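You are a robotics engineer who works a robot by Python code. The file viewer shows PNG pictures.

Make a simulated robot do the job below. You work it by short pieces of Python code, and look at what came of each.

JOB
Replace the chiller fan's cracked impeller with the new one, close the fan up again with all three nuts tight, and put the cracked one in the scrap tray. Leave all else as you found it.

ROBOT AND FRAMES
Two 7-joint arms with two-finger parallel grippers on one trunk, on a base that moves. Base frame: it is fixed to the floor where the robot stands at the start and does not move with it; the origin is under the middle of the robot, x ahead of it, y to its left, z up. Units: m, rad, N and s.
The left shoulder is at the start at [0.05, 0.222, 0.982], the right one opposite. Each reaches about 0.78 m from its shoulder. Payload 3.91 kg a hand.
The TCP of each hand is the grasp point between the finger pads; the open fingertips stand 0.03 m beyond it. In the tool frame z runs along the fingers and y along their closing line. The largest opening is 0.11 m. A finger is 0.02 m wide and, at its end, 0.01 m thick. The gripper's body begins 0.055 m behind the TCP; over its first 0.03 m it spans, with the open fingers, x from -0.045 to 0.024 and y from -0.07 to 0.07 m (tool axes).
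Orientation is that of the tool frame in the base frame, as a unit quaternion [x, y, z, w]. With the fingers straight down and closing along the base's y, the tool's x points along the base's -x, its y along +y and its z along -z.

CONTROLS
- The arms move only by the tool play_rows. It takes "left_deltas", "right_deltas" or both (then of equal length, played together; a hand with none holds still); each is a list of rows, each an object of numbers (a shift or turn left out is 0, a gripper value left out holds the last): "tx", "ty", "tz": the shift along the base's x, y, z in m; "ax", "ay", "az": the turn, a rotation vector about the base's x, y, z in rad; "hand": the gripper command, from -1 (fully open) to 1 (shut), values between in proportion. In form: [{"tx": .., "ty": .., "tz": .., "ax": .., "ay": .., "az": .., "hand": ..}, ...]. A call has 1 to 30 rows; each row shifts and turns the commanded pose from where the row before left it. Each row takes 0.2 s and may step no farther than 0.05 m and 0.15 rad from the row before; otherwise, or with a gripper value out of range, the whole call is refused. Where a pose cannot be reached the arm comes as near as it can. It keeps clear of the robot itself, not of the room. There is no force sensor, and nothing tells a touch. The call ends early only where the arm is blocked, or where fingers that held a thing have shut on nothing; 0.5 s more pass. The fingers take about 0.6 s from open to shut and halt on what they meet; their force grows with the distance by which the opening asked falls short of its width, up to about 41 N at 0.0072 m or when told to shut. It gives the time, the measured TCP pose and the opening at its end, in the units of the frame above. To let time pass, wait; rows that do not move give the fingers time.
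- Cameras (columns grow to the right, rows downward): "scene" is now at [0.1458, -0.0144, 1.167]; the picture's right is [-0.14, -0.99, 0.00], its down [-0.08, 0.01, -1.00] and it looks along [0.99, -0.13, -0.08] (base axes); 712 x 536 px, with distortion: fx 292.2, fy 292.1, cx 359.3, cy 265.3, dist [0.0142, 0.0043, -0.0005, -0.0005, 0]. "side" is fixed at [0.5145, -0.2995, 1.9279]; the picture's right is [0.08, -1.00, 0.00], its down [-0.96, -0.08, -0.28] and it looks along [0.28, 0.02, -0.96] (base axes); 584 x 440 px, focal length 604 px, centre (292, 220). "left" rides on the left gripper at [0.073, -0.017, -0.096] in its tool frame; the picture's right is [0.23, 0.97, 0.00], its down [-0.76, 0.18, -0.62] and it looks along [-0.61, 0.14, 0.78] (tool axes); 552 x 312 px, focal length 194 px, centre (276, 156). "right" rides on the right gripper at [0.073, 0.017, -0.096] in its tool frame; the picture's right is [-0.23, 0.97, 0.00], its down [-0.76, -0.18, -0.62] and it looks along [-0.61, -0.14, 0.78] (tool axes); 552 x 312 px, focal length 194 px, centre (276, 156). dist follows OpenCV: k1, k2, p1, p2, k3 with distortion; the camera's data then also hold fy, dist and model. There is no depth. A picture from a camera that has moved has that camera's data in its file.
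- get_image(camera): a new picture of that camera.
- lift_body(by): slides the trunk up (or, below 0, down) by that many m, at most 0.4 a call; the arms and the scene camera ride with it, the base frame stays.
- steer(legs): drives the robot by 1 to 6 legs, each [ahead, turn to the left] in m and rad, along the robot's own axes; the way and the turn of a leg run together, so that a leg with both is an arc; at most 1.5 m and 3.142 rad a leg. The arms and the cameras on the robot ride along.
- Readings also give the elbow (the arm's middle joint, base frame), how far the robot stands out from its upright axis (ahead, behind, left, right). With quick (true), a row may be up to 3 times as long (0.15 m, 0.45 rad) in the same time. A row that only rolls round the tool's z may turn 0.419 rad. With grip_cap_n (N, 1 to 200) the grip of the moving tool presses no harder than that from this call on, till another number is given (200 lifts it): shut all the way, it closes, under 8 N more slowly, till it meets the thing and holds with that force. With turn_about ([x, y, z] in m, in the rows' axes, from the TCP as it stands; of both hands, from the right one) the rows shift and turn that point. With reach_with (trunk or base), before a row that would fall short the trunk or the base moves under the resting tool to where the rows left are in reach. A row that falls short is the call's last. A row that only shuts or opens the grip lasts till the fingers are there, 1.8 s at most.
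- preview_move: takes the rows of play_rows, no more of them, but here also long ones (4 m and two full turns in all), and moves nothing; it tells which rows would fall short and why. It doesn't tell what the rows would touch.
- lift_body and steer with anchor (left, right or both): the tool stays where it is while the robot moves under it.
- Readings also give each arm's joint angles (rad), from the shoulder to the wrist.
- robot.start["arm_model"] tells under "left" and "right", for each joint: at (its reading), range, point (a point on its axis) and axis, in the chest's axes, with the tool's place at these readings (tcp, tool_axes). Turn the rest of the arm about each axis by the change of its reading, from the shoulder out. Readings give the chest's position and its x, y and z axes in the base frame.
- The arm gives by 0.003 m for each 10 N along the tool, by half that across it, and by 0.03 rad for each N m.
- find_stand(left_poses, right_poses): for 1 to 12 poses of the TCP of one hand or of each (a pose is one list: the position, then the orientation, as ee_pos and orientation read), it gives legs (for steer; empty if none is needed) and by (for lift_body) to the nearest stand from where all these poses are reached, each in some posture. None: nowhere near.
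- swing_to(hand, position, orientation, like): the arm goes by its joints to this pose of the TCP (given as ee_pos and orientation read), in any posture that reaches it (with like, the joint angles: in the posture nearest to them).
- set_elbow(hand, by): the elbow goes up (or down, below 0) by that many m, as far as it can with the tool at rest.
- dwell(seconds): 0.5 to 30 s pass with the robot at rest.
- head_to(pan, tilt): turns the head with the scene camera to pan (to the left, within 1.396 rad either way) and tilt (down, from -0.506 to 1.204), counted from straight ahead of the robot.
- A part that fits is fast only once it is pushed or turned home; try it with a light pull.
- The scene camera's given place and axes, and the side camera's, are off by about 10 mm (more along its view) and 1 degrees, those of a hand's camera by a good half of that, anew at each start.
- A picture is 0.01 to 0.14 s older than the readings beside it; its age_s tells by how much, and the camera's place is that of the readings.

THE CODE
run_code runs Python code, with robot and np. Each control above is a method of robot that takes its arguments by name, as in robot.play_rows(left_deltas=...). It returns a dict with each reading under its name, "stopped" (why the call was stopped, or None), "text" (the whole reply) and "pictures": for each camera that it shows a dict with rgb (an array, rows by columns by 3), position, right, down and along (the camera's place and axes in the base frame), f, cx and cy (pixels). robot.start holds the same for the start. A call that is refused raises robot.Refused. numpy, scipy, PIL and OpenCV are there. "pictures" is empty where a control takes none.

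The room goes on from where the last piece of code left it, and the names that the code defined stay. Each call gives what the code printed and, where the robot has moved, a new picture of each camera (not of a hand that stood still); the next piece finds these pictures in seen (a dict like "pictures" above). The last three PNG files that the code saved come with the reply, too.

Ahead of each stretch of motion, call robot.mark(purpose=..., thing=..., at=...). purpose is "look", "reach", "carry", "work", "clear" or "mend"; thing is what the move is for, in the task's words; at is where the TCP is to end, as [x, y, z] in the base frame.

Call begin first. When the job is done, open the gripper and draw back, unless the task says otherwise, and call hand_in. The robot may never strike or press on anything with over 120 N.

Request:
begin()

```text
The code runs in /workdir/runs/start0.
time: 0.0
left_ee_pos: [0.4732, 0.1256, 1.0514]
left_orientation: [-0.001, 1.0, 0.0, 0.001]
left_width: 0.11
left_joint angles: [2.042, 0.393, -1.433, 1.203, -1.251, 2.011, -2.229]
left_elbow: [0.3004, 0.3185, 1.1118]
right_ee_pos: [0.3491, -0.2025, 1.0687]
right_orientation: [-0.001, 1.0, 0.0, 0.001]
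right_width: 0.1103
right_joint angles: [2.272, 0.803, -1.51, 1.742, -0.948, 2.011, -2.044]
right_elbow: [0.2172, -0.4219, 1.1231]
trunk travel left (down, up): [-0.224, 0.258]
robot x, y, heading: [-0.0033, -0.0042, -0.001]
stands out: [0.521, 0.293, 0.385, 0.486]
chest position: [-0.0006, -0.0003, 0.9816]
chest axes: [[1.0, 0.0, 0.0], [0.0, 1.0, 0.0], [0.0, 0.0, 1.0]]
head pan, tilt: [-0.136, 0.08]
at 0 s; pictures: scene, right, left, side
```

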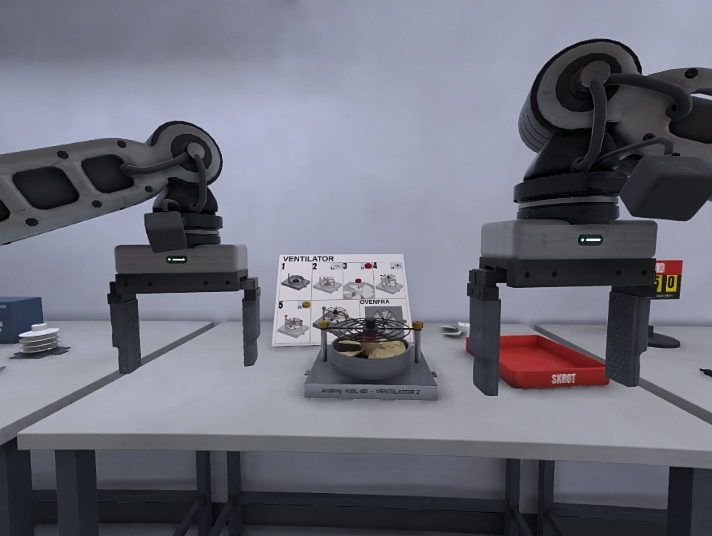

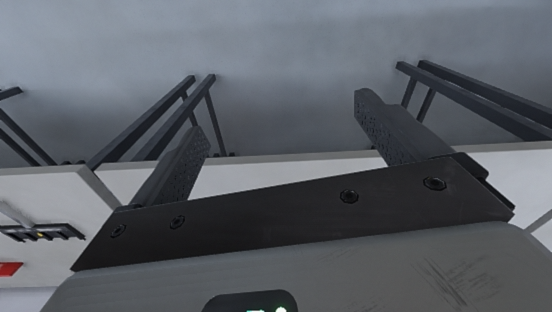

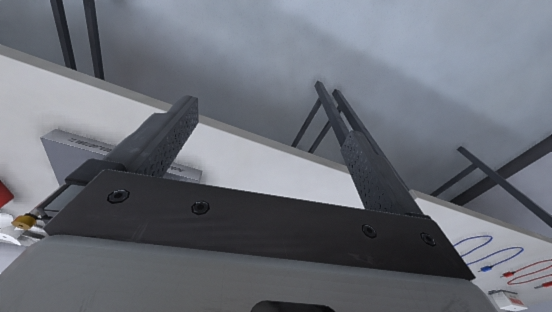

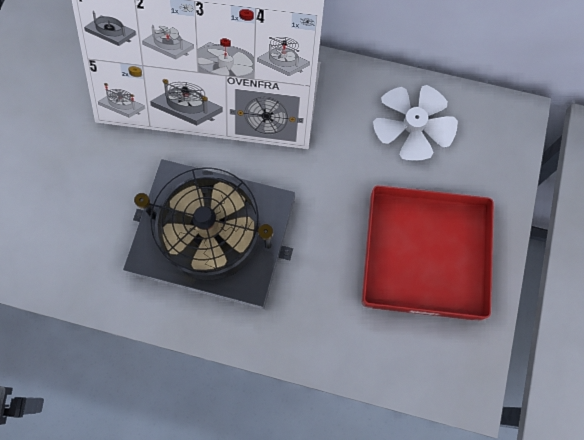

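```python
from PIL import Image
import cv2
print(robot.start.keys())
print(robot.start['text'])
print(robot.start['arm_model'])
P=robot.start['pictures']
for k,v in P.items(): print(k,{a:b for a,b in v.items() if a!='rgb'})
def crop(p,box,s,name):
    im=Image.fromarray(p['rgb'] if isinstance(p,dict) else p).crop(box)
    im=im.resize((int(im.width*s),int(im.height*s)),Image.BICUBIC); im.save(name)
crop(P['scene'],(260,240,460,410),6,'a.png')
crop(P['side'],(70,0,340,160),5,'b.png')
crop(P['side'],(110,140,310,320),6,'c.png')
```

```text
dict_keys(['stopped', 'text', 'time', 'left_ee_pos', 'left_orientation', 'left_width', 'left_joint angles', 'left_elbow', 'right_ee_pos', 'right_orientation', 'right_width', 'right_joint angles', 'right_elbow', 'trunk travel left (down, up)', 'robot x, y, heading', 'stands out', 'chest position', 'chest axes', 'head pan, tilt', 'pictures', 'arm_model'])
time: 0.0
left_ee_pos: [0.4732, 0.1256, 1.0514]
left_orientation: [-0.001, 1.0, 0.0, 0.001]
left_width: 0.11
left_joint angles: [2.042, 0.393, -1.433, 1.203, -1.251, 2.011, -2.229]
left_elbow: [0.3004, 0.3185, 1.1118]
right_ee_pos: [0.3491, -0.2025, 1.0687]
right_orientation: [-0.001, 1.0, 0.0, 0.001]
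right_width: 0.1103
right_joint angles: [2.272, 0.803, -1.51, 1.742, -0.948, 2.011, -2.044]
right_elbow: [0.2172, -0.4219, 1.1231]
trunk travel left (down, up): [-0.224, 0.258]
robot x, y, heading: [-0.0033, -0.0042, -0.001]
stands out: [0.521, 0.293, 0.385, 0.486]
chest position: [-0.0006, -0.0003, 0.9816]
chest axes: [[1.0, 0.0, 0.0], [0.0, 1.0, 0.0], [0.0, 0.0, 1.0]]
head pan, tilt: [-0.136, 0.08]
{'left': {'at': [2.04221, 0.3934, -1.43344, 1.20306, -1.25053, 2.00992, -2.22861], 'range': [[-1.15192, 2.96706], [-0.40143, 2.56563], [-2.56563, 2.56563], [0.03491, 2.51327], [-2.86234, 2.86234], [-2.00713, 2.00713], [-3.00197, 3.00197]], 'point': [[0.05, 0.1578, 0.0], [0.05, 0.2222, 0.0], [0.1235, 0.2565, 0.0374], [0.3004, 0.318, 0.1307], [0.3648, 0.2657, 0.1757], [0.4732, 0.1255, 0.259], [0.4732, 0.1255, 0.204]], 'axis': [[0.0, -1.0, 0.0], [-0.4541, 0.0, 0.8909], [-0.8229, -0.3833, -0.4195], [0.4966, -0.1265, -0.8587], [-0.5534, 0.716, -0.4256], [0.791, 0.6118, 0.0008], [-0.0009, -0.0001, 1.0]], 'slides': [False, False, False, False, False, False, False], 'tcp': [0.4733, 0.1256, 0.069], 'tool_axes': [[-1.0, -0.0006, -0.0009], [-0.0006, 1.0, 0.0001], [0.0009, 0.0001, -1.0]]}, 'right': {'at': [2.27172, 0.8032, -1.51041, 1.74149, -0.94806, 2.00992, -2.04448], 'range': [[-1.15192, 2.96706], [-0.40143, 2.56563], [-2.56563, 2.56563], [0.03491, 2.51327], [-2.86234, 2.86234], [-2.00713, 2.00713], [-3.00197, 3.00197]], 'point': [[0.05, -0.1578, 0.0], [0.05, -0.2222, 0.0], [0.0974, -0.2865, 0.04], [0.2181, -0.4225, 0.1435], [0.2683, -0.3601, 0.1933], [0.3491, -0.2024, 0.2767], [0.3491, -0.2024, 0.2217]], 'axis': [[0.0, -1.0, 0.0], [0.6449, 0.0, -0.7642], [0.5307, -0.7196, 0.4479], [-0.677, -0.0419, 0.7348], [0.4124, 0.8053, 0.4259], [-0.8901, 0.4559, -0.0001], [0.0005, 0.0006, -1.0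]], 'slides': [False, False, False, False, False, False, False], 'tcp': [0.3492, -0.2023, 0.0867], 'tool_axes': [[-1.0, -0.0003, -0.0005], [-0.0003, 1.0, 0.0006], [0.0005, 0.0006, -1.0]]}}
scene {'position': array([ 0.1458, -0.0144,  1.167 ]), 'right': array([-0.1352, -0.9908,  0.    ]), 'down': array([-0.0793,  0.0108, -0.9968]), 'along': array([ 0.9876, -0.1348, -0.0801]), 'f': 292.2, 'cx': 359.3, 'cy': 265.3, 'fy': 292.1, 'dist': array([ 0.0142,  0.0043, -0.0005, -0.0005,  0.    ]), 'model': 'radial', 'age_s': 0.121}
right {'position': array([ 0.2768, -0.1846,  1.1656]), 'right': array([2.268e-01, 9.740e-01, 6.000e-04]), 'down': array([ 0.7615, -0.1776,  0.6234]), 'along': array([ 0.6073, -0.1409, -0.7819]), 'f': 194.1, 'cx': 276.0, 'cy': 156.0, 'age_s': 0.1}
left {'position': array([0.4007, 0.1077, 1.1468]), 'right': array([-0.2275,  0.9738, -0.0014]), 'down': array([0.7615, 0.1788, 0.623 ]), 'along': array([ 0.6069,  0.1407, -0.7822]), 'f': 194.1, 'cx': 276.0, 'cy': 156.0, 'age_s': 0.097}
side {'position': array([ 0.5145, -0.2995,  1.9279]), 'right': array([ 0.0807, -0.9967,  0.    ]), 'down': array([-0.9562, -0.0775, -0.2821]), 'along': array([ 0.2812,  0.0228, -0.9594]), 'f': 604.4, 'cx': 292.0, 'cy': 220.0, 'age_s': 0.129}
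at 0 s; pictures: a.png, b.png, c.png
```

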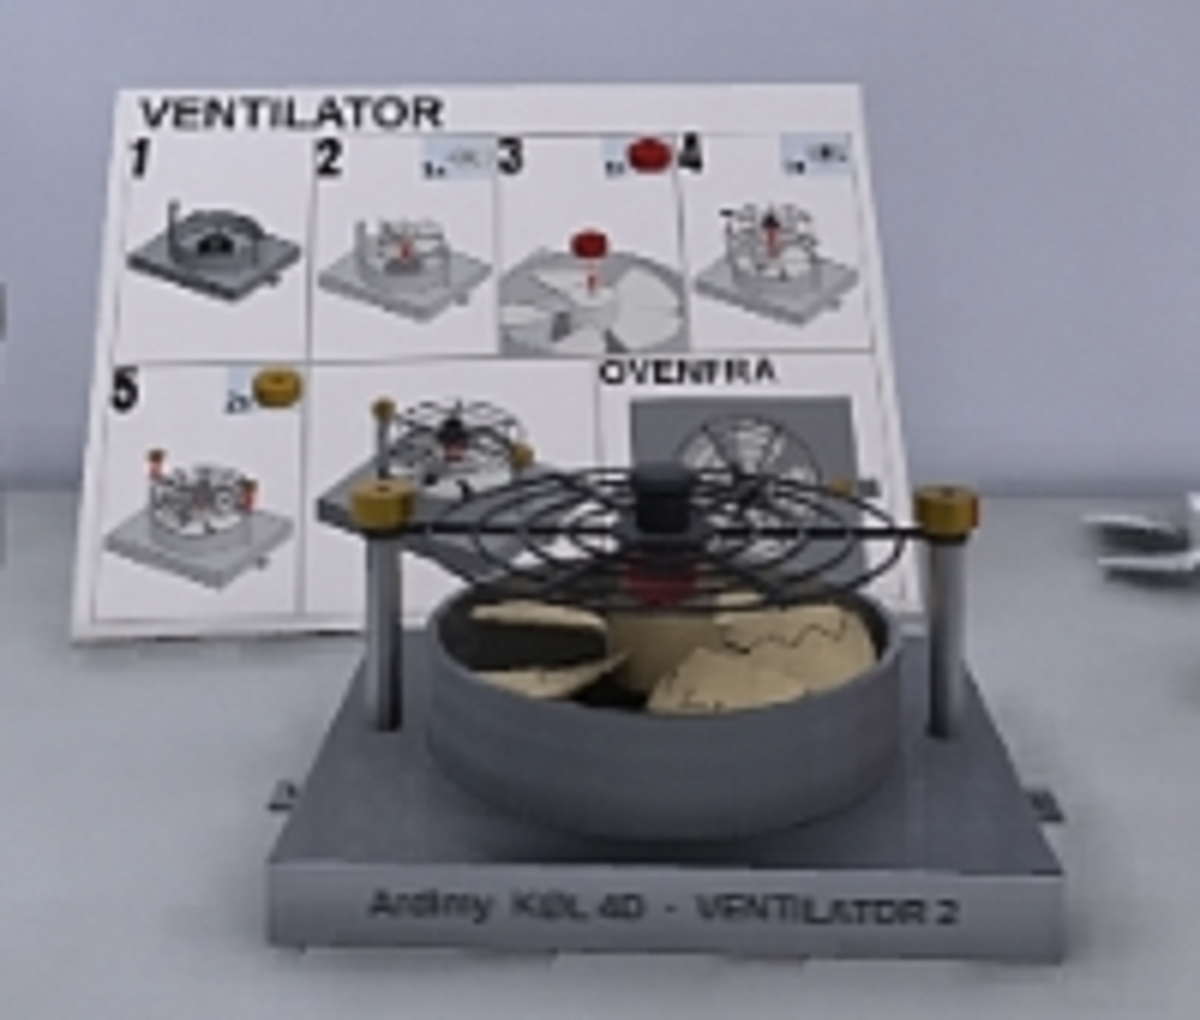

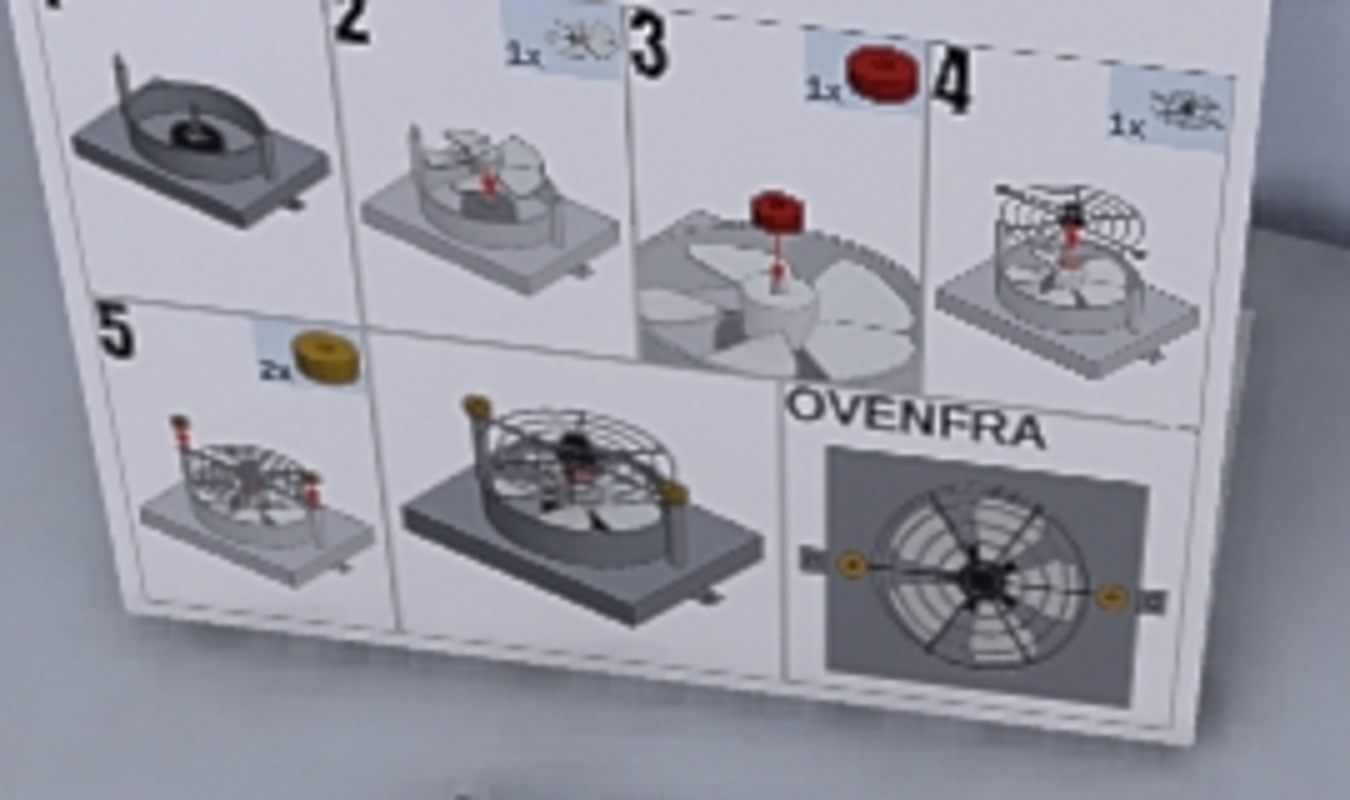

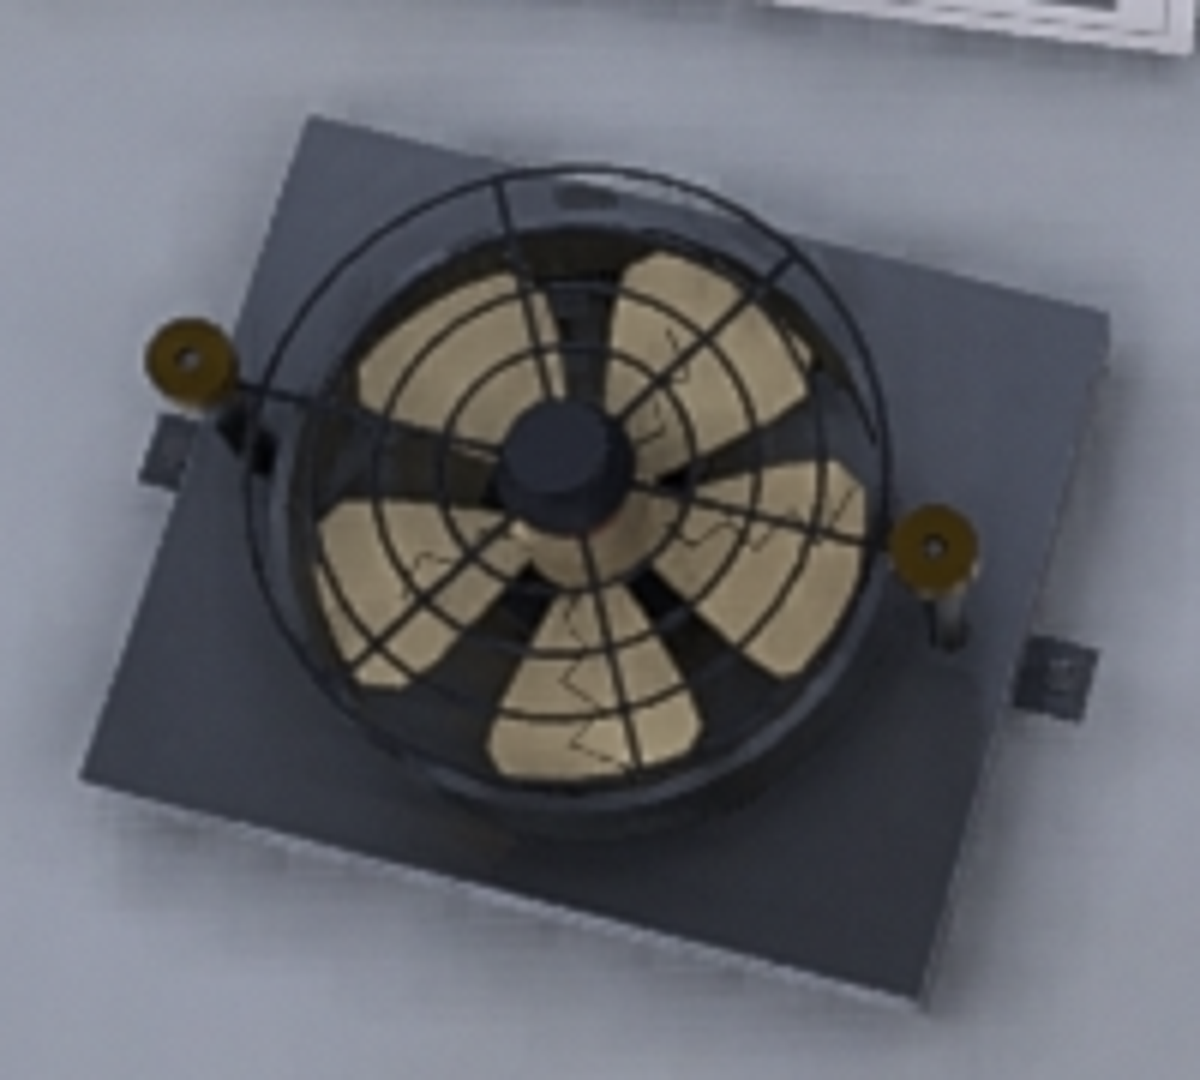

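```python
from scipy.spatial.transform import Rotation as Rot
from scipy.optimize import least_squares
np.set_printoptions(precision=4,suppress=True,linewidth=160)
def KD(p):
    K=np.array([[p['f'],0,p['cx']],[0,p.get('fy',p['f']),p['cy']],[0,0,1.]])
    return K,np.array(p.get('dist',np.zeros(5)),float)
def Rm(p): return np.array([p['right'],p['down'],p['along']],float).T
def ray(p,uv):
    K,D=KD(p)
    n=cv2.undistortPoints(np.array([[uv]],float),K,D)[0,0]
    d=Rm(p)@np.array([n[0],n[1],1]); return np.array(p['position'],float),d/np.linalg.norm(d)
def proj(p,X):
    K,D=KD(p); X=np.atleast_2d(np.array(X,float))
    c=(X-p['position'])@Rm(p)
    uv,_=cv2.projectPoints(c,np.zeros(3),np.zeros(3),K,D); return uv[:,0,:].squeeze()
def onz(p,uv,z):
    o,d=ray(p,uv); return o+d*(z-o[2])/d[2]
def tri(obs):
    A=np.zeros((3,3));b=np.zeros(3);rs=[]
    for p,uv in obs:
        o,d=ray(p,uv);M=np.eye(3)-np.outer(d,d);A+=M;b+=M@o;rs.append((o,M))
    X=np.linalg.solve(A,b);return X,[round(float(np.linalg.norm(M@(X-o))),4) for o,M in rs]
S0,D0=P['scene'],P['side']
def sc(x,y): return (260+x/6-.5,240+y/6-.5)
def sd(x,y): return (110+x/6-.5,140+y/6-.5)
pairs={'nutL':((383,487),(190,358)),'nutR':((947,493),(934,547)),'knob':((662,471),(558,445)),
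'FL':((270,862),(82,775)),'FR':((1066,872),(922,997)),'postLbase':((386,728),(262,468)),'postRbase':((948,737),(950,642))}
for k,(a,b) in pairs.items(): print(k,*tri([(S0,sc(*a)),(D0,sd(*b))]))
print('cardBL',*tri([(S0,sc(72,640)),(D0,(70+128/5,610/5))]))
crop(S0,(420,300,640,410),6,'a.png')
crop(D0,(350,70,510,330),5,'b.png')
```

```text
nutL [ 0.8066 -0.0245  0.9864] [0.003, 0.003]
nutR [ 0.7697 -0.2337  0.9868] [0.0018, 0.0018]
knob [ 0.7882 -0.1292  0.9937] [0.0031, 0.0031]
FL [0.7067 0.0146 0.8909] [0.0025, 0.0025]
FR [ 0.6619 -0.2369  0.8932] [0.0013, 0.0013]
postLbase [ 0.8029 -0.0246  0.8935] [0.0028, 0.0028]
postRbase [ 0.7666 -0.2346  0.8935] [0.002, 0.002]
cardBL [0.9909 0.1211 0.8673] [0.0033, 0.0033]
at 0 s; pictures: a.png, b.png
```

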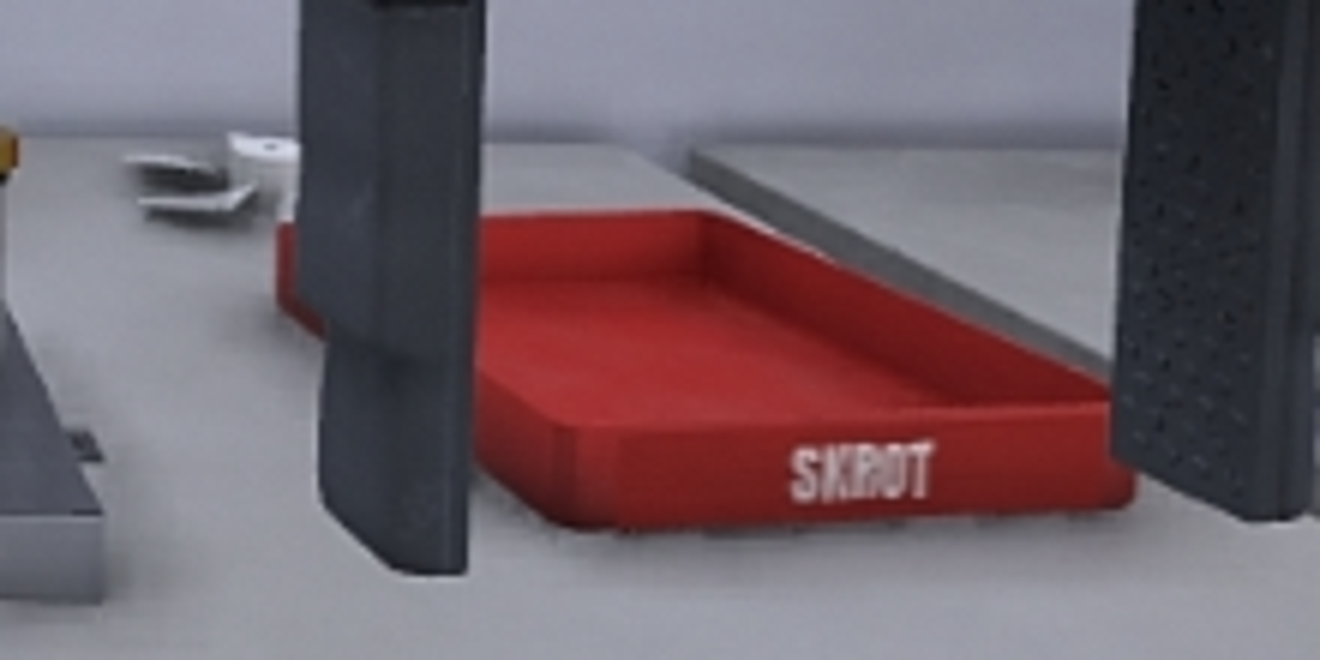

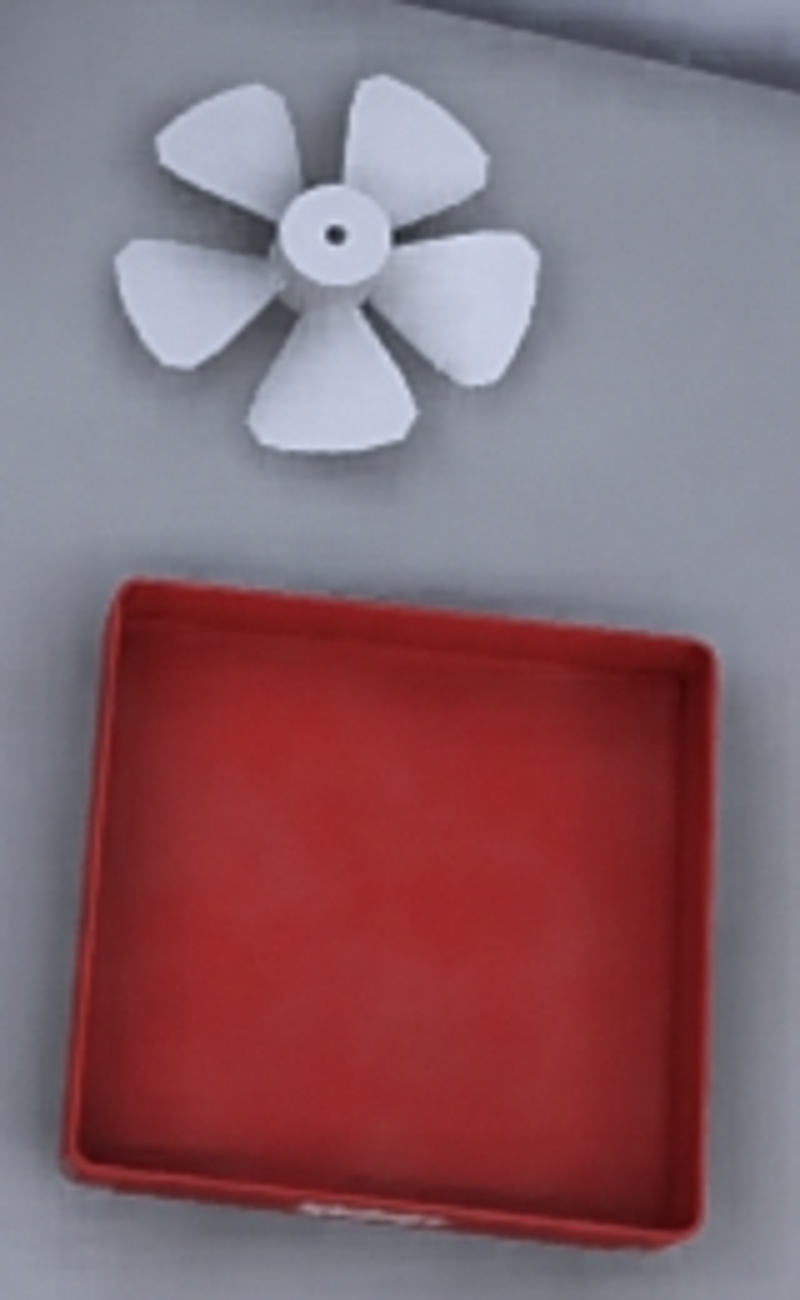

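```python
print('newimp',*tri([(S0,(420+270/6-.5,300+147/6-.5)),(D0,(350+335/5-.5,70+234/5-.5))]))
zt=0.865
for uv in [(0,303),(500,435),(550,97),(320,46),(95,122),(309,149)]: print(uv,onz(D0,uv,zt))
for uv in [(18,434),(712,452),(214,322)]: print(uv,onz(S0,uv,zt))
for uv in [(374,186),(494,199),(490,317),(363,303)]: print('tray',onz(D0,uv,0.895))
print(np.linalg.norm(onz(D0,sd(146,358),.987)-onz(D0,sd(236,358),.987)))
print('knob',np.linalg.norm(onz(D0,sd(510,445),.994)-onz(D0,sd(606,445),.994)))
print('hub',np.linalg.norm(onz(D0,(350+280/5,117),.91)-onz(D0,(350+391/5,117),.91)))
print('guard',np.linalg.norm(onz(D0,sd(247,480),.97)-onz(D0,sd(888,480),.97)))
import inspect
print([m for m in dir(robot) if not m.startswith('_')])
def quat(yaw): return (Rot.from_rotvec([0,0,yaw])*Rot.from_quat([0,1,0,0])).as_quat()
def pose(p,yaw): return [float(x) for x in list(p)+list(quat(yaw))]
r=robot.find_stand(left_poses=[pose([.806,-.025,1.0],0),pose([.788,-.129,.96],0)],right_poses=[pose([.77,-.234,1.0],0),pose([.788,-.129,.96],0),pose([1.03,-.5,.92],0),pose([.76,-.52,.92],0)])
print(r['text'])
```

```text
newimp [ 1.039  -0.4896  0.8955] [0.002, 0.002]
(0, 303) [0.6326 0.2262 0.865 ]
(500, 435) [ 0.4832 -0.6483  0.865 ]
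(550, 97) [ 1.1158 -0.7554  0.865 ]
(320, 46) [ 1.1926 -0.3008  0.865 ]
(95, 122) [0.9914 0.1196 0.865 ]
(309, 149) [ 0.9687 -0.2951  0.865 ]
(18, 434) [0.6648 0.4544 0.865 ]
(712, 452) [ 0.4847 -0.5713  0.865 ]
(214, 322) [1.2961 0.3814 0.865 ]
tray [ 0.8932 -0.4178  0.895 ]
tray [ 0.8858 -0.6341  0.895 ]
tray [ 0.673  -0.6245  0.895 ]
tray [ 0.6794 -0.4081  0.895 ]
0.024587710631059044
knob 0.025847571008421395
hub 0.041024521956622824
guard 0.17651913807565042
['Refused', 'start']
legs: [[0.0, -0.541], [0.4373, 0.0], [0.0, 0.803]]
by: 0.1
at 0 s; pictures: scene, side
```

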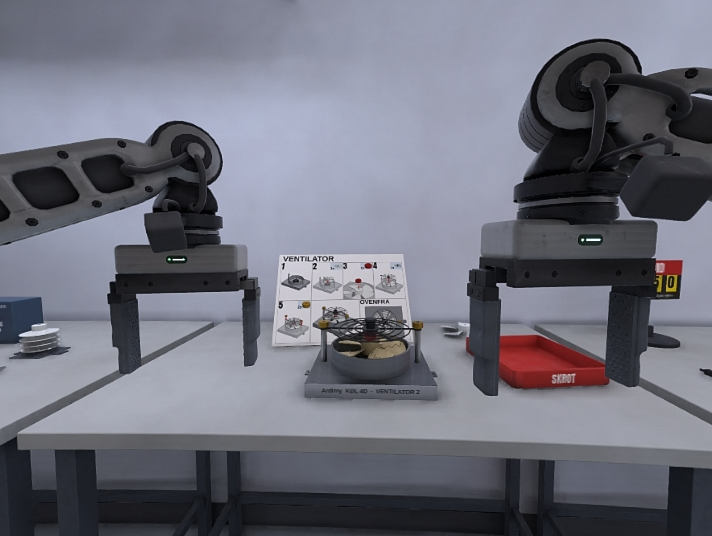

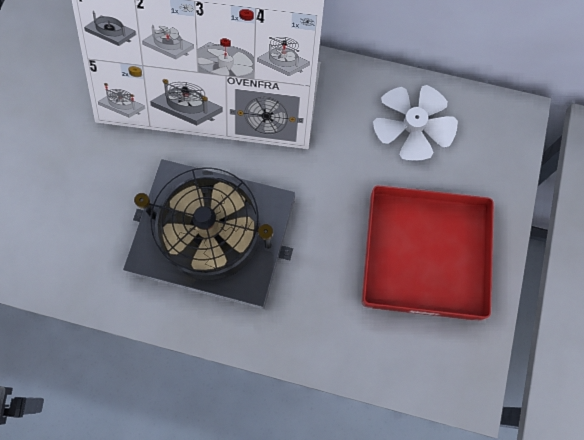

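```python
TH=-0.169
def uv_(p): return np.array([p[0]*np.cos(TH)+p[1]*np.sin(TH),-p[0]*np.sin(TH)+p[1]*np.cos(TH)])
def xy_(u,v): return np.array([u*np.cos(TH)-v*np.sin(TH),u*np.sin(TH)+v*np.cos(TH)])
def endof(legs,x=0,y=0,h=0):
    for a,t in legs:
        if abs(t)<1e-6: x+=a*np.cos(h);y+=a*np.sin(h)
        else: x+=a/t*(np.sin(h+t)-np.sin(h));y-=a/t*(np.cos(h+t)-np.cos(h));h+=t
    return x,y,h
for u in [0.9,0.95,1.0,1.05,1.1,1.15]:
    r=robot.find_stand(left_poses=[pose([*xy_(u,0.2),1.0],0)],right_poses=[pose([*xy_(u,-0.2),1.0],0)])
    if r.get('legs') is not None:
        e=endof(r['legs']);print(u,r['legs'],r['by'],uv_(e),e[2]-TH)
    else: print(u,r['text'])
AM=robot.start['arm_model']
def fk(h,q):
    m=AM[h];R=np.eye(3);t=np.zeros(3);pts=[]
    for i in range(7):
        a=np.array(m['axis'][i]);a/=np.linalg.norm(a);p=np.array(m['point'][i])
        pts.append(R@p+t)
        Ri=Rot.from_rotvec(a*(q[i]-m['at'][i])).as_matrix()
        t=t+R@(p-Ri@p);R=R@Ri
    return R@np.array(m['tcp'])+t,R@np.array(m['tool_axes']).T,pts
print(fk('right',AM['right']['at']))
```

```text
0.9 [[0.45, 0.0], [0.0, -0.262]] 0.1 [0.4436 0.0757] -0.093
0.95 [[0.45, 0.0], [0.0, -0.262]] 0.2 [0.4436 0.0757] -0.093
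1.0 [[0.45, 0.0], [0.0, -0.262]] 0.2 [0.4436 0.0757] -0.093
1.05 legs: None
by: None
1.1 legs: None
by: None
1.15 legs: None
by: None
(array([ 0.3492, -0.2023,  0.0867]), array([[-1.    , -0.0003,  0.0005],
       [-0.0003,  1.    ,  0.0006],
       [-0.0005,  0.0006, -1.    ]]), [array([ 0.05  , -0.1578,  0.    ]), array([ 0.05  , -0.2222,  0.    ]), array([ 0.0974, -0.2865,  0.04  ]), array([ 0.2181, -0.4225,  0.1435]), array([ 0.2683, -0.3601,  0.1933]), array([ 0.3491, -0.2024,  0.2767]), array([ 0.3491, -0.2024,  0.2217])])
at 0 s; pictures: scene, side
```

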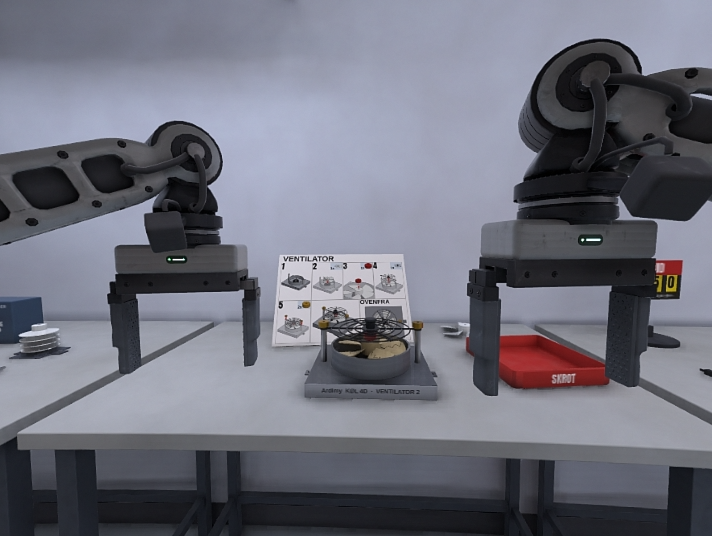

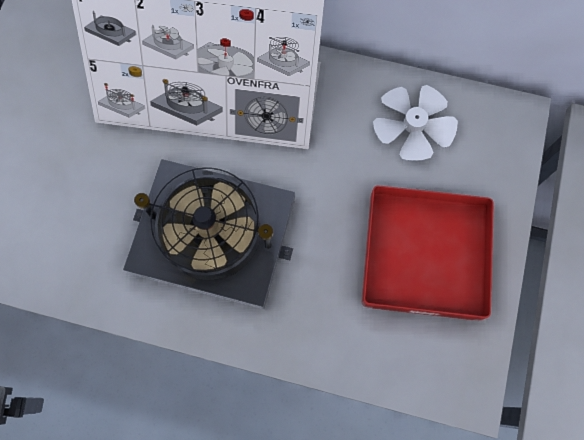

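```python
r=robot.find_stand(right_poses=[pose([-1.3,0,1.0],0)]);print(r['text'])
def Ryaw(y): return Rot.from_quat(quat(y)).as_matrix()
def ik(h,p,R,stand,q0):
    x,y,hd,z=stand;Rb=Rot.from_rotvec([0,0,hd]).as_matrix()
    pl=Rb.T@(np.array(p)-[x,y,z]);Rl=Rb.T@R
    lo,hi=np.array(AM[h]['range']).T;lo=lo.copy();hi=hi.copy();lo[6]=-9;hi[6]=9
    q0=np.clip(q0,lo+.01,hi-.01)
    def f(q):
        a,b,_=fk(h,q);return np.r_[(a-pl)*10,Rot.from_matrix(b@Rl.T).as_rotvec()*3,(q-q0)[:6]*0.01]
    s=least_squares(f,q0,bounds=(lo,hi));e=f(s.x)
    return s.x,round(np.linalg.norm(e[:3])/10,4),round(np.linalg.norm(e[3:6])/3,3),Rb@fk(h,s.x)[2][3]+[x,y,z]
for (u,v,dh,by) in [(0.40,-0.10,0.43,0.16),(0.39,-0.10,0.3,0.16)]:
    st=(*xy_(u,v),TH+dh,0.9816+by);print(st)
    for h,n,p in [('left','nutL',[.806,-.025,1.005]),('left','knob',[.788,-.129,1.01]),('left','tabL',[*xy_(.75,.22),.897]),('left','hold',[*xy_(.72,.35),1.06]),
      ('right','nutR',[.77,-.234,1.005]),('right','nutRup',[.77,-.234,1.07]),('right','hub',[.788,-.129,.96]),('right','hubup',[.788,-.129,1.09]),('right','tabR',[*xy_(.8,-.21),.897]),('right','tabR2',[*xy_(.9,-.2),.897]),('right','tray',[.783,-.521,.92]),('right','new',[1.039,-.49,.915]),('right','newup',[1.039,-.49,.98])]:
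        print(h,n,*ik(h,p,Ryaw(0),st,AM[h]['at']))
```

```text
legs: [[0.0, -0.244], [-0.9277, 0.0], [0.0, 0.244]]
by: 0.1
(np.float64(0.37748171458791696), np.float64(-0.16585401759308205), 0.261, 1.1416)
left nutL [ 1.6984  0.2992 -1.5642  1.5347 -1.4504  1.6193 -2.1637] 0.0 0.0 [0.6289 0.2023 1.1786]
left knob [ 1.7168  0.0306 -1.5511  1.4515 -1.4287  1.6119 -1.9773] 0.0 0.0 [0.6561 0.1273 1.1853]
left tabL [ 1.524   0.6495 -1.6871  1.7194 -1.6296  1.4335 -2.3264] 0.0 0.0 [0.5663 0.2845 1.1276]
left hold [ 1.812   0.8832 -1.5614  1.5563 -1.4184  1.768  -2.7136] 0.0 0.0 [0.504  0.3228 1.1906]
right nutR [ 1.8736  0.8554 -1.7235  2.1215 -1.3621  1.5342 -1.6335] 0.0 0.0 [ 0.7324 -0.5201  1.2014]
right nutRup [ 1.9949  0.8362 -1.6423  2.0516 -1.2062  1.6556 -1.6598] 0.0 0.0 [ 0.7259 -0.5175  1.2285]
right hub [ 1.752   0.4829 -1.7564  1.8375 -1.4414  1.4325 -1.55  ] 0.0 0.0 [ 0.7741 -0.4149  1.1872]
right hubup [ 1.9852  0.4659 -1.6252  1.7263 -1.1846  1.6443 -1.616 ] 0.0 0.0 [ 0.7565 -0.4145  1.2513]
right tabR [ 1.7168  1.2576 -1.954   2.2963 -1.7007  1.3587 -1.8368] 0.0 0.0 [ 0.6603 -0.6075  1.1502]
right tabR2 [ 1.7028  1.1112 -1.9179  1.8928 -1.5875  1.3354 -2.1073] 0.0 0.0 [ 0.6932 -0.5789  1.1545]
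right tray [ 1.8573  1.7431 -1.9334  2.0499 -1.6508  1.5221 -2.5631] 0.0 0.0 [ 0.5313 -0.6616  1.1256]
right new [ 1.5997  0.7671 -1.8779  0.6137 -1.3223  1.4243 -3.0557] 0.0 0.0 [ 0.7527 -0.4952  1.1422]
right newup [ 1.7298  0.7706 -1.8798  0.6204 -1.344   1.5498 -3.0509] 0.0 0.0 [ 0.7504 -0.4967  1.1716]
(np.float64(0.3676241800235361), np.float64(-0.1641720507943502), 0.13099999999999998, 1.1416)
left nutL [ 1.6982  0.4648 -1.565   1.6325 -1.4531  1.6265 -2.1013] 0.0 0.0 [0.6435 0.2128 1.1766]
left knob [ 1.71    0.185  -1.5503  1.5453 -1.435   1.6202 -1.9075] 0.0 0.0 [0.6743 0.1358 1.1831]
left tabL [ 1.5321  0.8235 -1.701   1.8111 -1.6346  1.4233 -2.2785] 0.0 0.0 [0.5761 0.294  1.1306]
left hold [ 1.8347  1.0683 -1.5684  1.648  -1.4235  1.7932 -2.6762] 0.0 0.0 [0.5093 0.332  1.1836]
right nutR [ 1.8493  0.6692 -1.7147  1.9651 -1.3579  1.5164 -1.7363] 0.0 0.0 [ 0.7033 -0.5146  1.2064]
right nutRup [ 1.9671  0.6544 -1.6443  1.8986 -1.2194  1.6299 -1.7676] 0.0 0.0 [ 0.6954 -0.5119  1.2361]
right hub [ 1.7455  0.306  -1.7543  1.6693 -1.4163  1.4264 -1.6738] 0.0 0.0 [ 0.739  -0.4109  1.1884]
right hubup [ 1.9749  0.2906 -1.6319  1.5579 -1.1846  1.6319 -1.7433] 0.0 0.0 [ 0.7204 -0.4085  1.2549]
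right tabR [ 1.6822  1.0366 -1.9028  2.1497 -1.6534  1.3424 -1.8976] 0.0 0.0 [ 0.6445 -0.6005  1.1538]
right tabR2 [ 1.6668  0.8792 -1.8794  1.7221 -1.5446  1.3299 -2.1804] 0.0 0.0 [ 0.6769 -0.5665  1.1552]
right tray [ 1.8185  1.4654 -1.9428  1.9263 -1.5904  1.444  -2.5533] 0.0 0.0 [ 0.5343 -0.6629  1.1468]
right new [ 1.524   0.3828 -1.8225  0.1374 -1.3117  1.4652 -3.2607] 0.0125 0.026 [ 0.7387 -0.4334  1.1234]
right newup [ 1.6394  0.3828 -1.8395  0.1375 -1.3234  1.5754 -3.2607] 0.0121 0.026 [ 0.7389 -0.4334  1.1558]
at 0 s; pictures: scene, side
```

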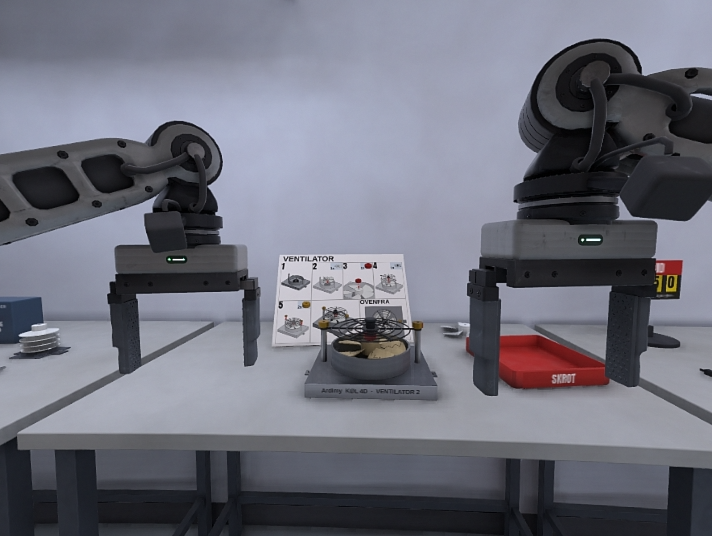

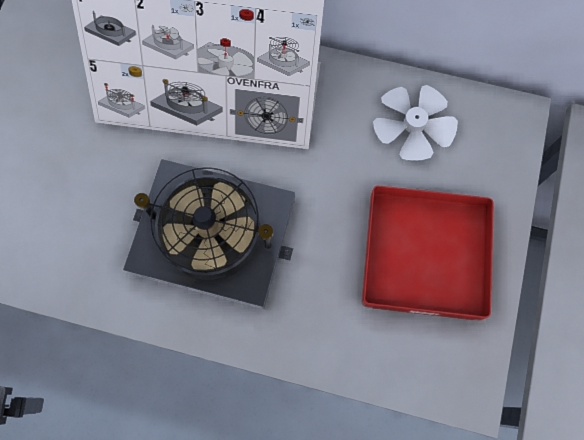

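```python
LOG=[]
def show(r,keys=None):
    print(r['text'])
tx,ty=xy_(0.395,-0.12)
s=least_squares(lambda z:np.array(endof([[0.06,z[0]],[z[1],0],[0.06,0.261-z[0]]])[:2])-[tx,ty],[-.5,.3]).x
legs=[[0.06,float(s[0])],[float(s[1]),0.0],[0.06,float(0.261-s[0])]];print(legs)
robot.mark(purpose="reach",thing="chiller fan",at=[0.79,0.06,1.21])
r=robot.lift_body(by=0.16);print(r['stopped'])
r=robot.steer(legs=legs);print(r['stopped'])
r=robot.head_to(pan=-0.15,tilt=0.85);show(r)
```

```text
[[0.06, -0.5601298188629125], [0.30052460358625105, 0.0], [0.06, 0.8211298188629125]]
None
None
time: 10.1
left_ee_pos: [0.8065, 0.0221, 1.2116]
left_orientation: [-0.099, 0.995, 0.0, 0.001]
left_width: 0.11
left_joint angles: [2.044, 0.393, -1.436, 1.199, -1.25, 2.009, -2.232]
left_elbow: [0.5953, 0.1776, 1.2728]
right_ee_pos: [0.7491, -0.3238, 1.2293]
right_orientation: [-0.099, 0.995, 0.0, 0.0]
right_width: 0.1103
right_joint angles: [2.272, 0.803, -1.51, 1.74, -0.948, 2.011, -2.044]
right_elbow: [0.6653, -0.5663, 1.285]
trunk travel left (down, up): [-0.384, 0.099]
robot x, y, heading: [0.3648, -0.1954, 0.201]
stands out: [0.522, 0.293, 0.385, 0.486]
chest position: [0.3655, -0.1941, 1.142]
chest axes: [[0.9803, 0.1974, 0.0], [-0.1974, 0.9803, 0.0], [0.0, 0.0, 1.0]]
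head pan, tilt: [-0.152, 0.852]
at 10 s; pictures: scene, right, left, side
```

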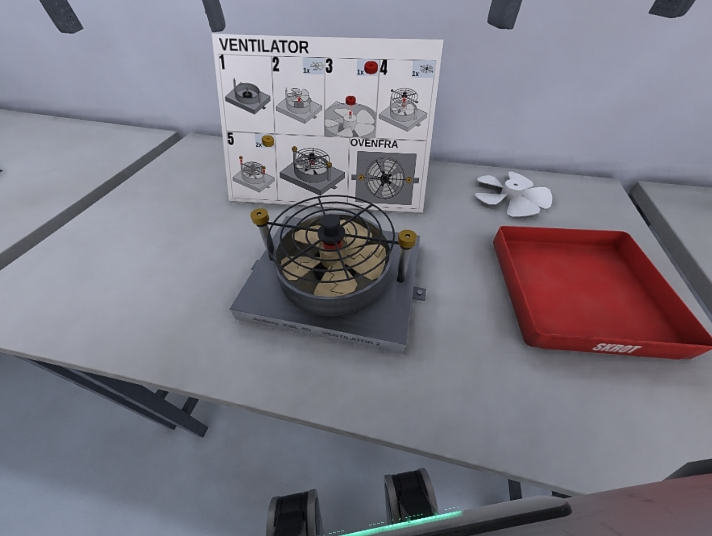

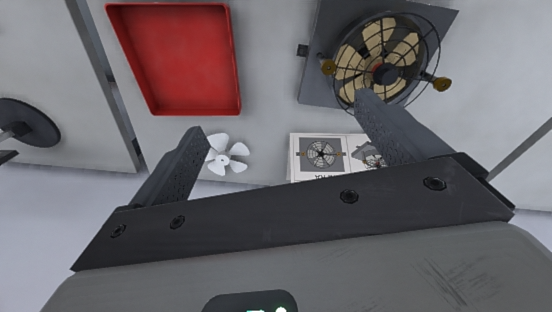

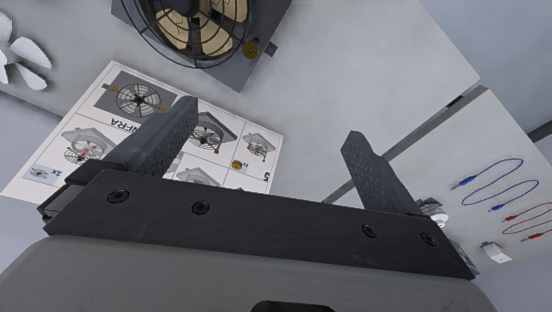

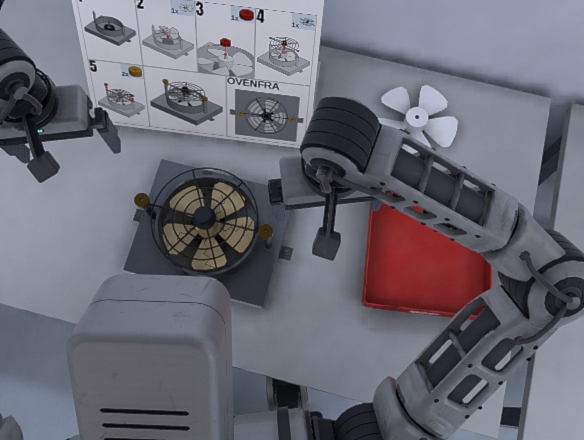

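```python
from PIL import ImageDraw
V1=dict(seen); R1=r
for k,v in V1.items(): print(k,{a:b for a,b in v.items() if a!='rgb'})
def zoom(p,box,s,name=None,pts=None,gain=1.0,step=10,lines=None):
    a=p['rgb'] if isinstance(p,dict) else p
    a=(255*np.clip(a/255.,0,1)**(1/gain)).astype(np.uint8)
    im=Image.fromarray(a).crop(box);im=im.resize((im.width*s,im.height*s),Image.BICUBIC)
    d=ImageDraw.Draw(im)
    T=lambda u,v:((u-box[0]+.5)*s,(v-box[1]+.5)*s)
    for u in range((box[0]//step+1)*step,box[2],step):
        x,_=T(u,0);d.line([x,0,x,8],fill=(0,255,0));d.text((x+2,8),str(u),fill=(0,255,0))
    for v in range((box[1]//step+1)*step,box[3],step):
        _,y=T(0,v);d.line([0,y,8,y],fill=(0,255,0));d.text((10,y-5),str(v),fill=(0,255,0))
    if pts is not None:
        for u,v in np.atleast_2d(pts):
            x,y=T(u,v);d.ellipse([x-1.5,y-1.5,x+1.5,y+1.5],fill=(0,255,255))
    if name: im.save(name)
    return im
def Z(box,s): return lambda x,y:(box[0]+x/s-.5,box[1]+y/s-.5)
g=robot.get_image(camera='scene');print(g.keys(),g['text'])
print(np.abs(g['pictures']['scene']['rgb'].astype(float)-V1['scene']['rgb']).mean())
zoom(V1['scene'],(220,180,440,360),6,'a.png',gain=1.3)
zoom(V1['right'],(280,0,470,190),6,'b.png',gain=1.3)
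zoom(V1['left'],(80,0,310,200),6,'c.png',gain=1.3)
```

```text
scene {'position': array([ 0.4935, -0.182 ,  1.2476]), 'right': array([ 0.0473, -0.9989,  0.    ]), 'down': array([-0.7515, -0.0356, -0.6588]), 'along': array([ 0.6581,  0.0312, -0.7523]), 'f': 292.2, 'cx': 359.3, 'cy': 265.3, 'fy': 292.1, 'dist': array([ 0.0142,  0.0043, -0.0005, -0.0005,  0.    ]), 'model': 'radial', 'age_s': 0.102}
right {'position': array([ 0.6749, -0.3208,  1.3267]), 'right': array([ 0.0308,  0.9995, -0.0003]), 'down': array([ 0.781 , -0.0239,  0.6241]), 'along': array([ 0.6238, -0.0195, -0.7813]), 'f': 194.1, 'cx': 276.0, 'cy': 156.0, 'age_s': 0.114}
left {'position': array([ 0.7379, -0.0082,  1.3061]), 'right': array([-0.4172,  0.9087,  0.0002]), 'down': array([0.7109, 0.3262, 0.6231]), 'along': array([ 0.5662,  0.2602, -0.7821]), 'f': 194.1, 'cx': 276.0, 'cy': 156.0, 'age_s': 0.111}
side {'position': array([ 0.5145, -0.2995,  1.9279]), 'right': array([ 0.0807, -0.9967,  0.    ]), 'down': array([-0.9562, -0.0775, -0.2821]), 'along': array([ 0.2812,  0.0228, -0.9594]), 'f': 604.4, 'cx': 292.0, 'cy': 220.0, 'age_s': 0.11}
dict_keys(['stopped', 'text', 'taken', 'pictures']) taken
0.8012858809883169
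at 10 s; pictures: a.png, b.png, c.png
```

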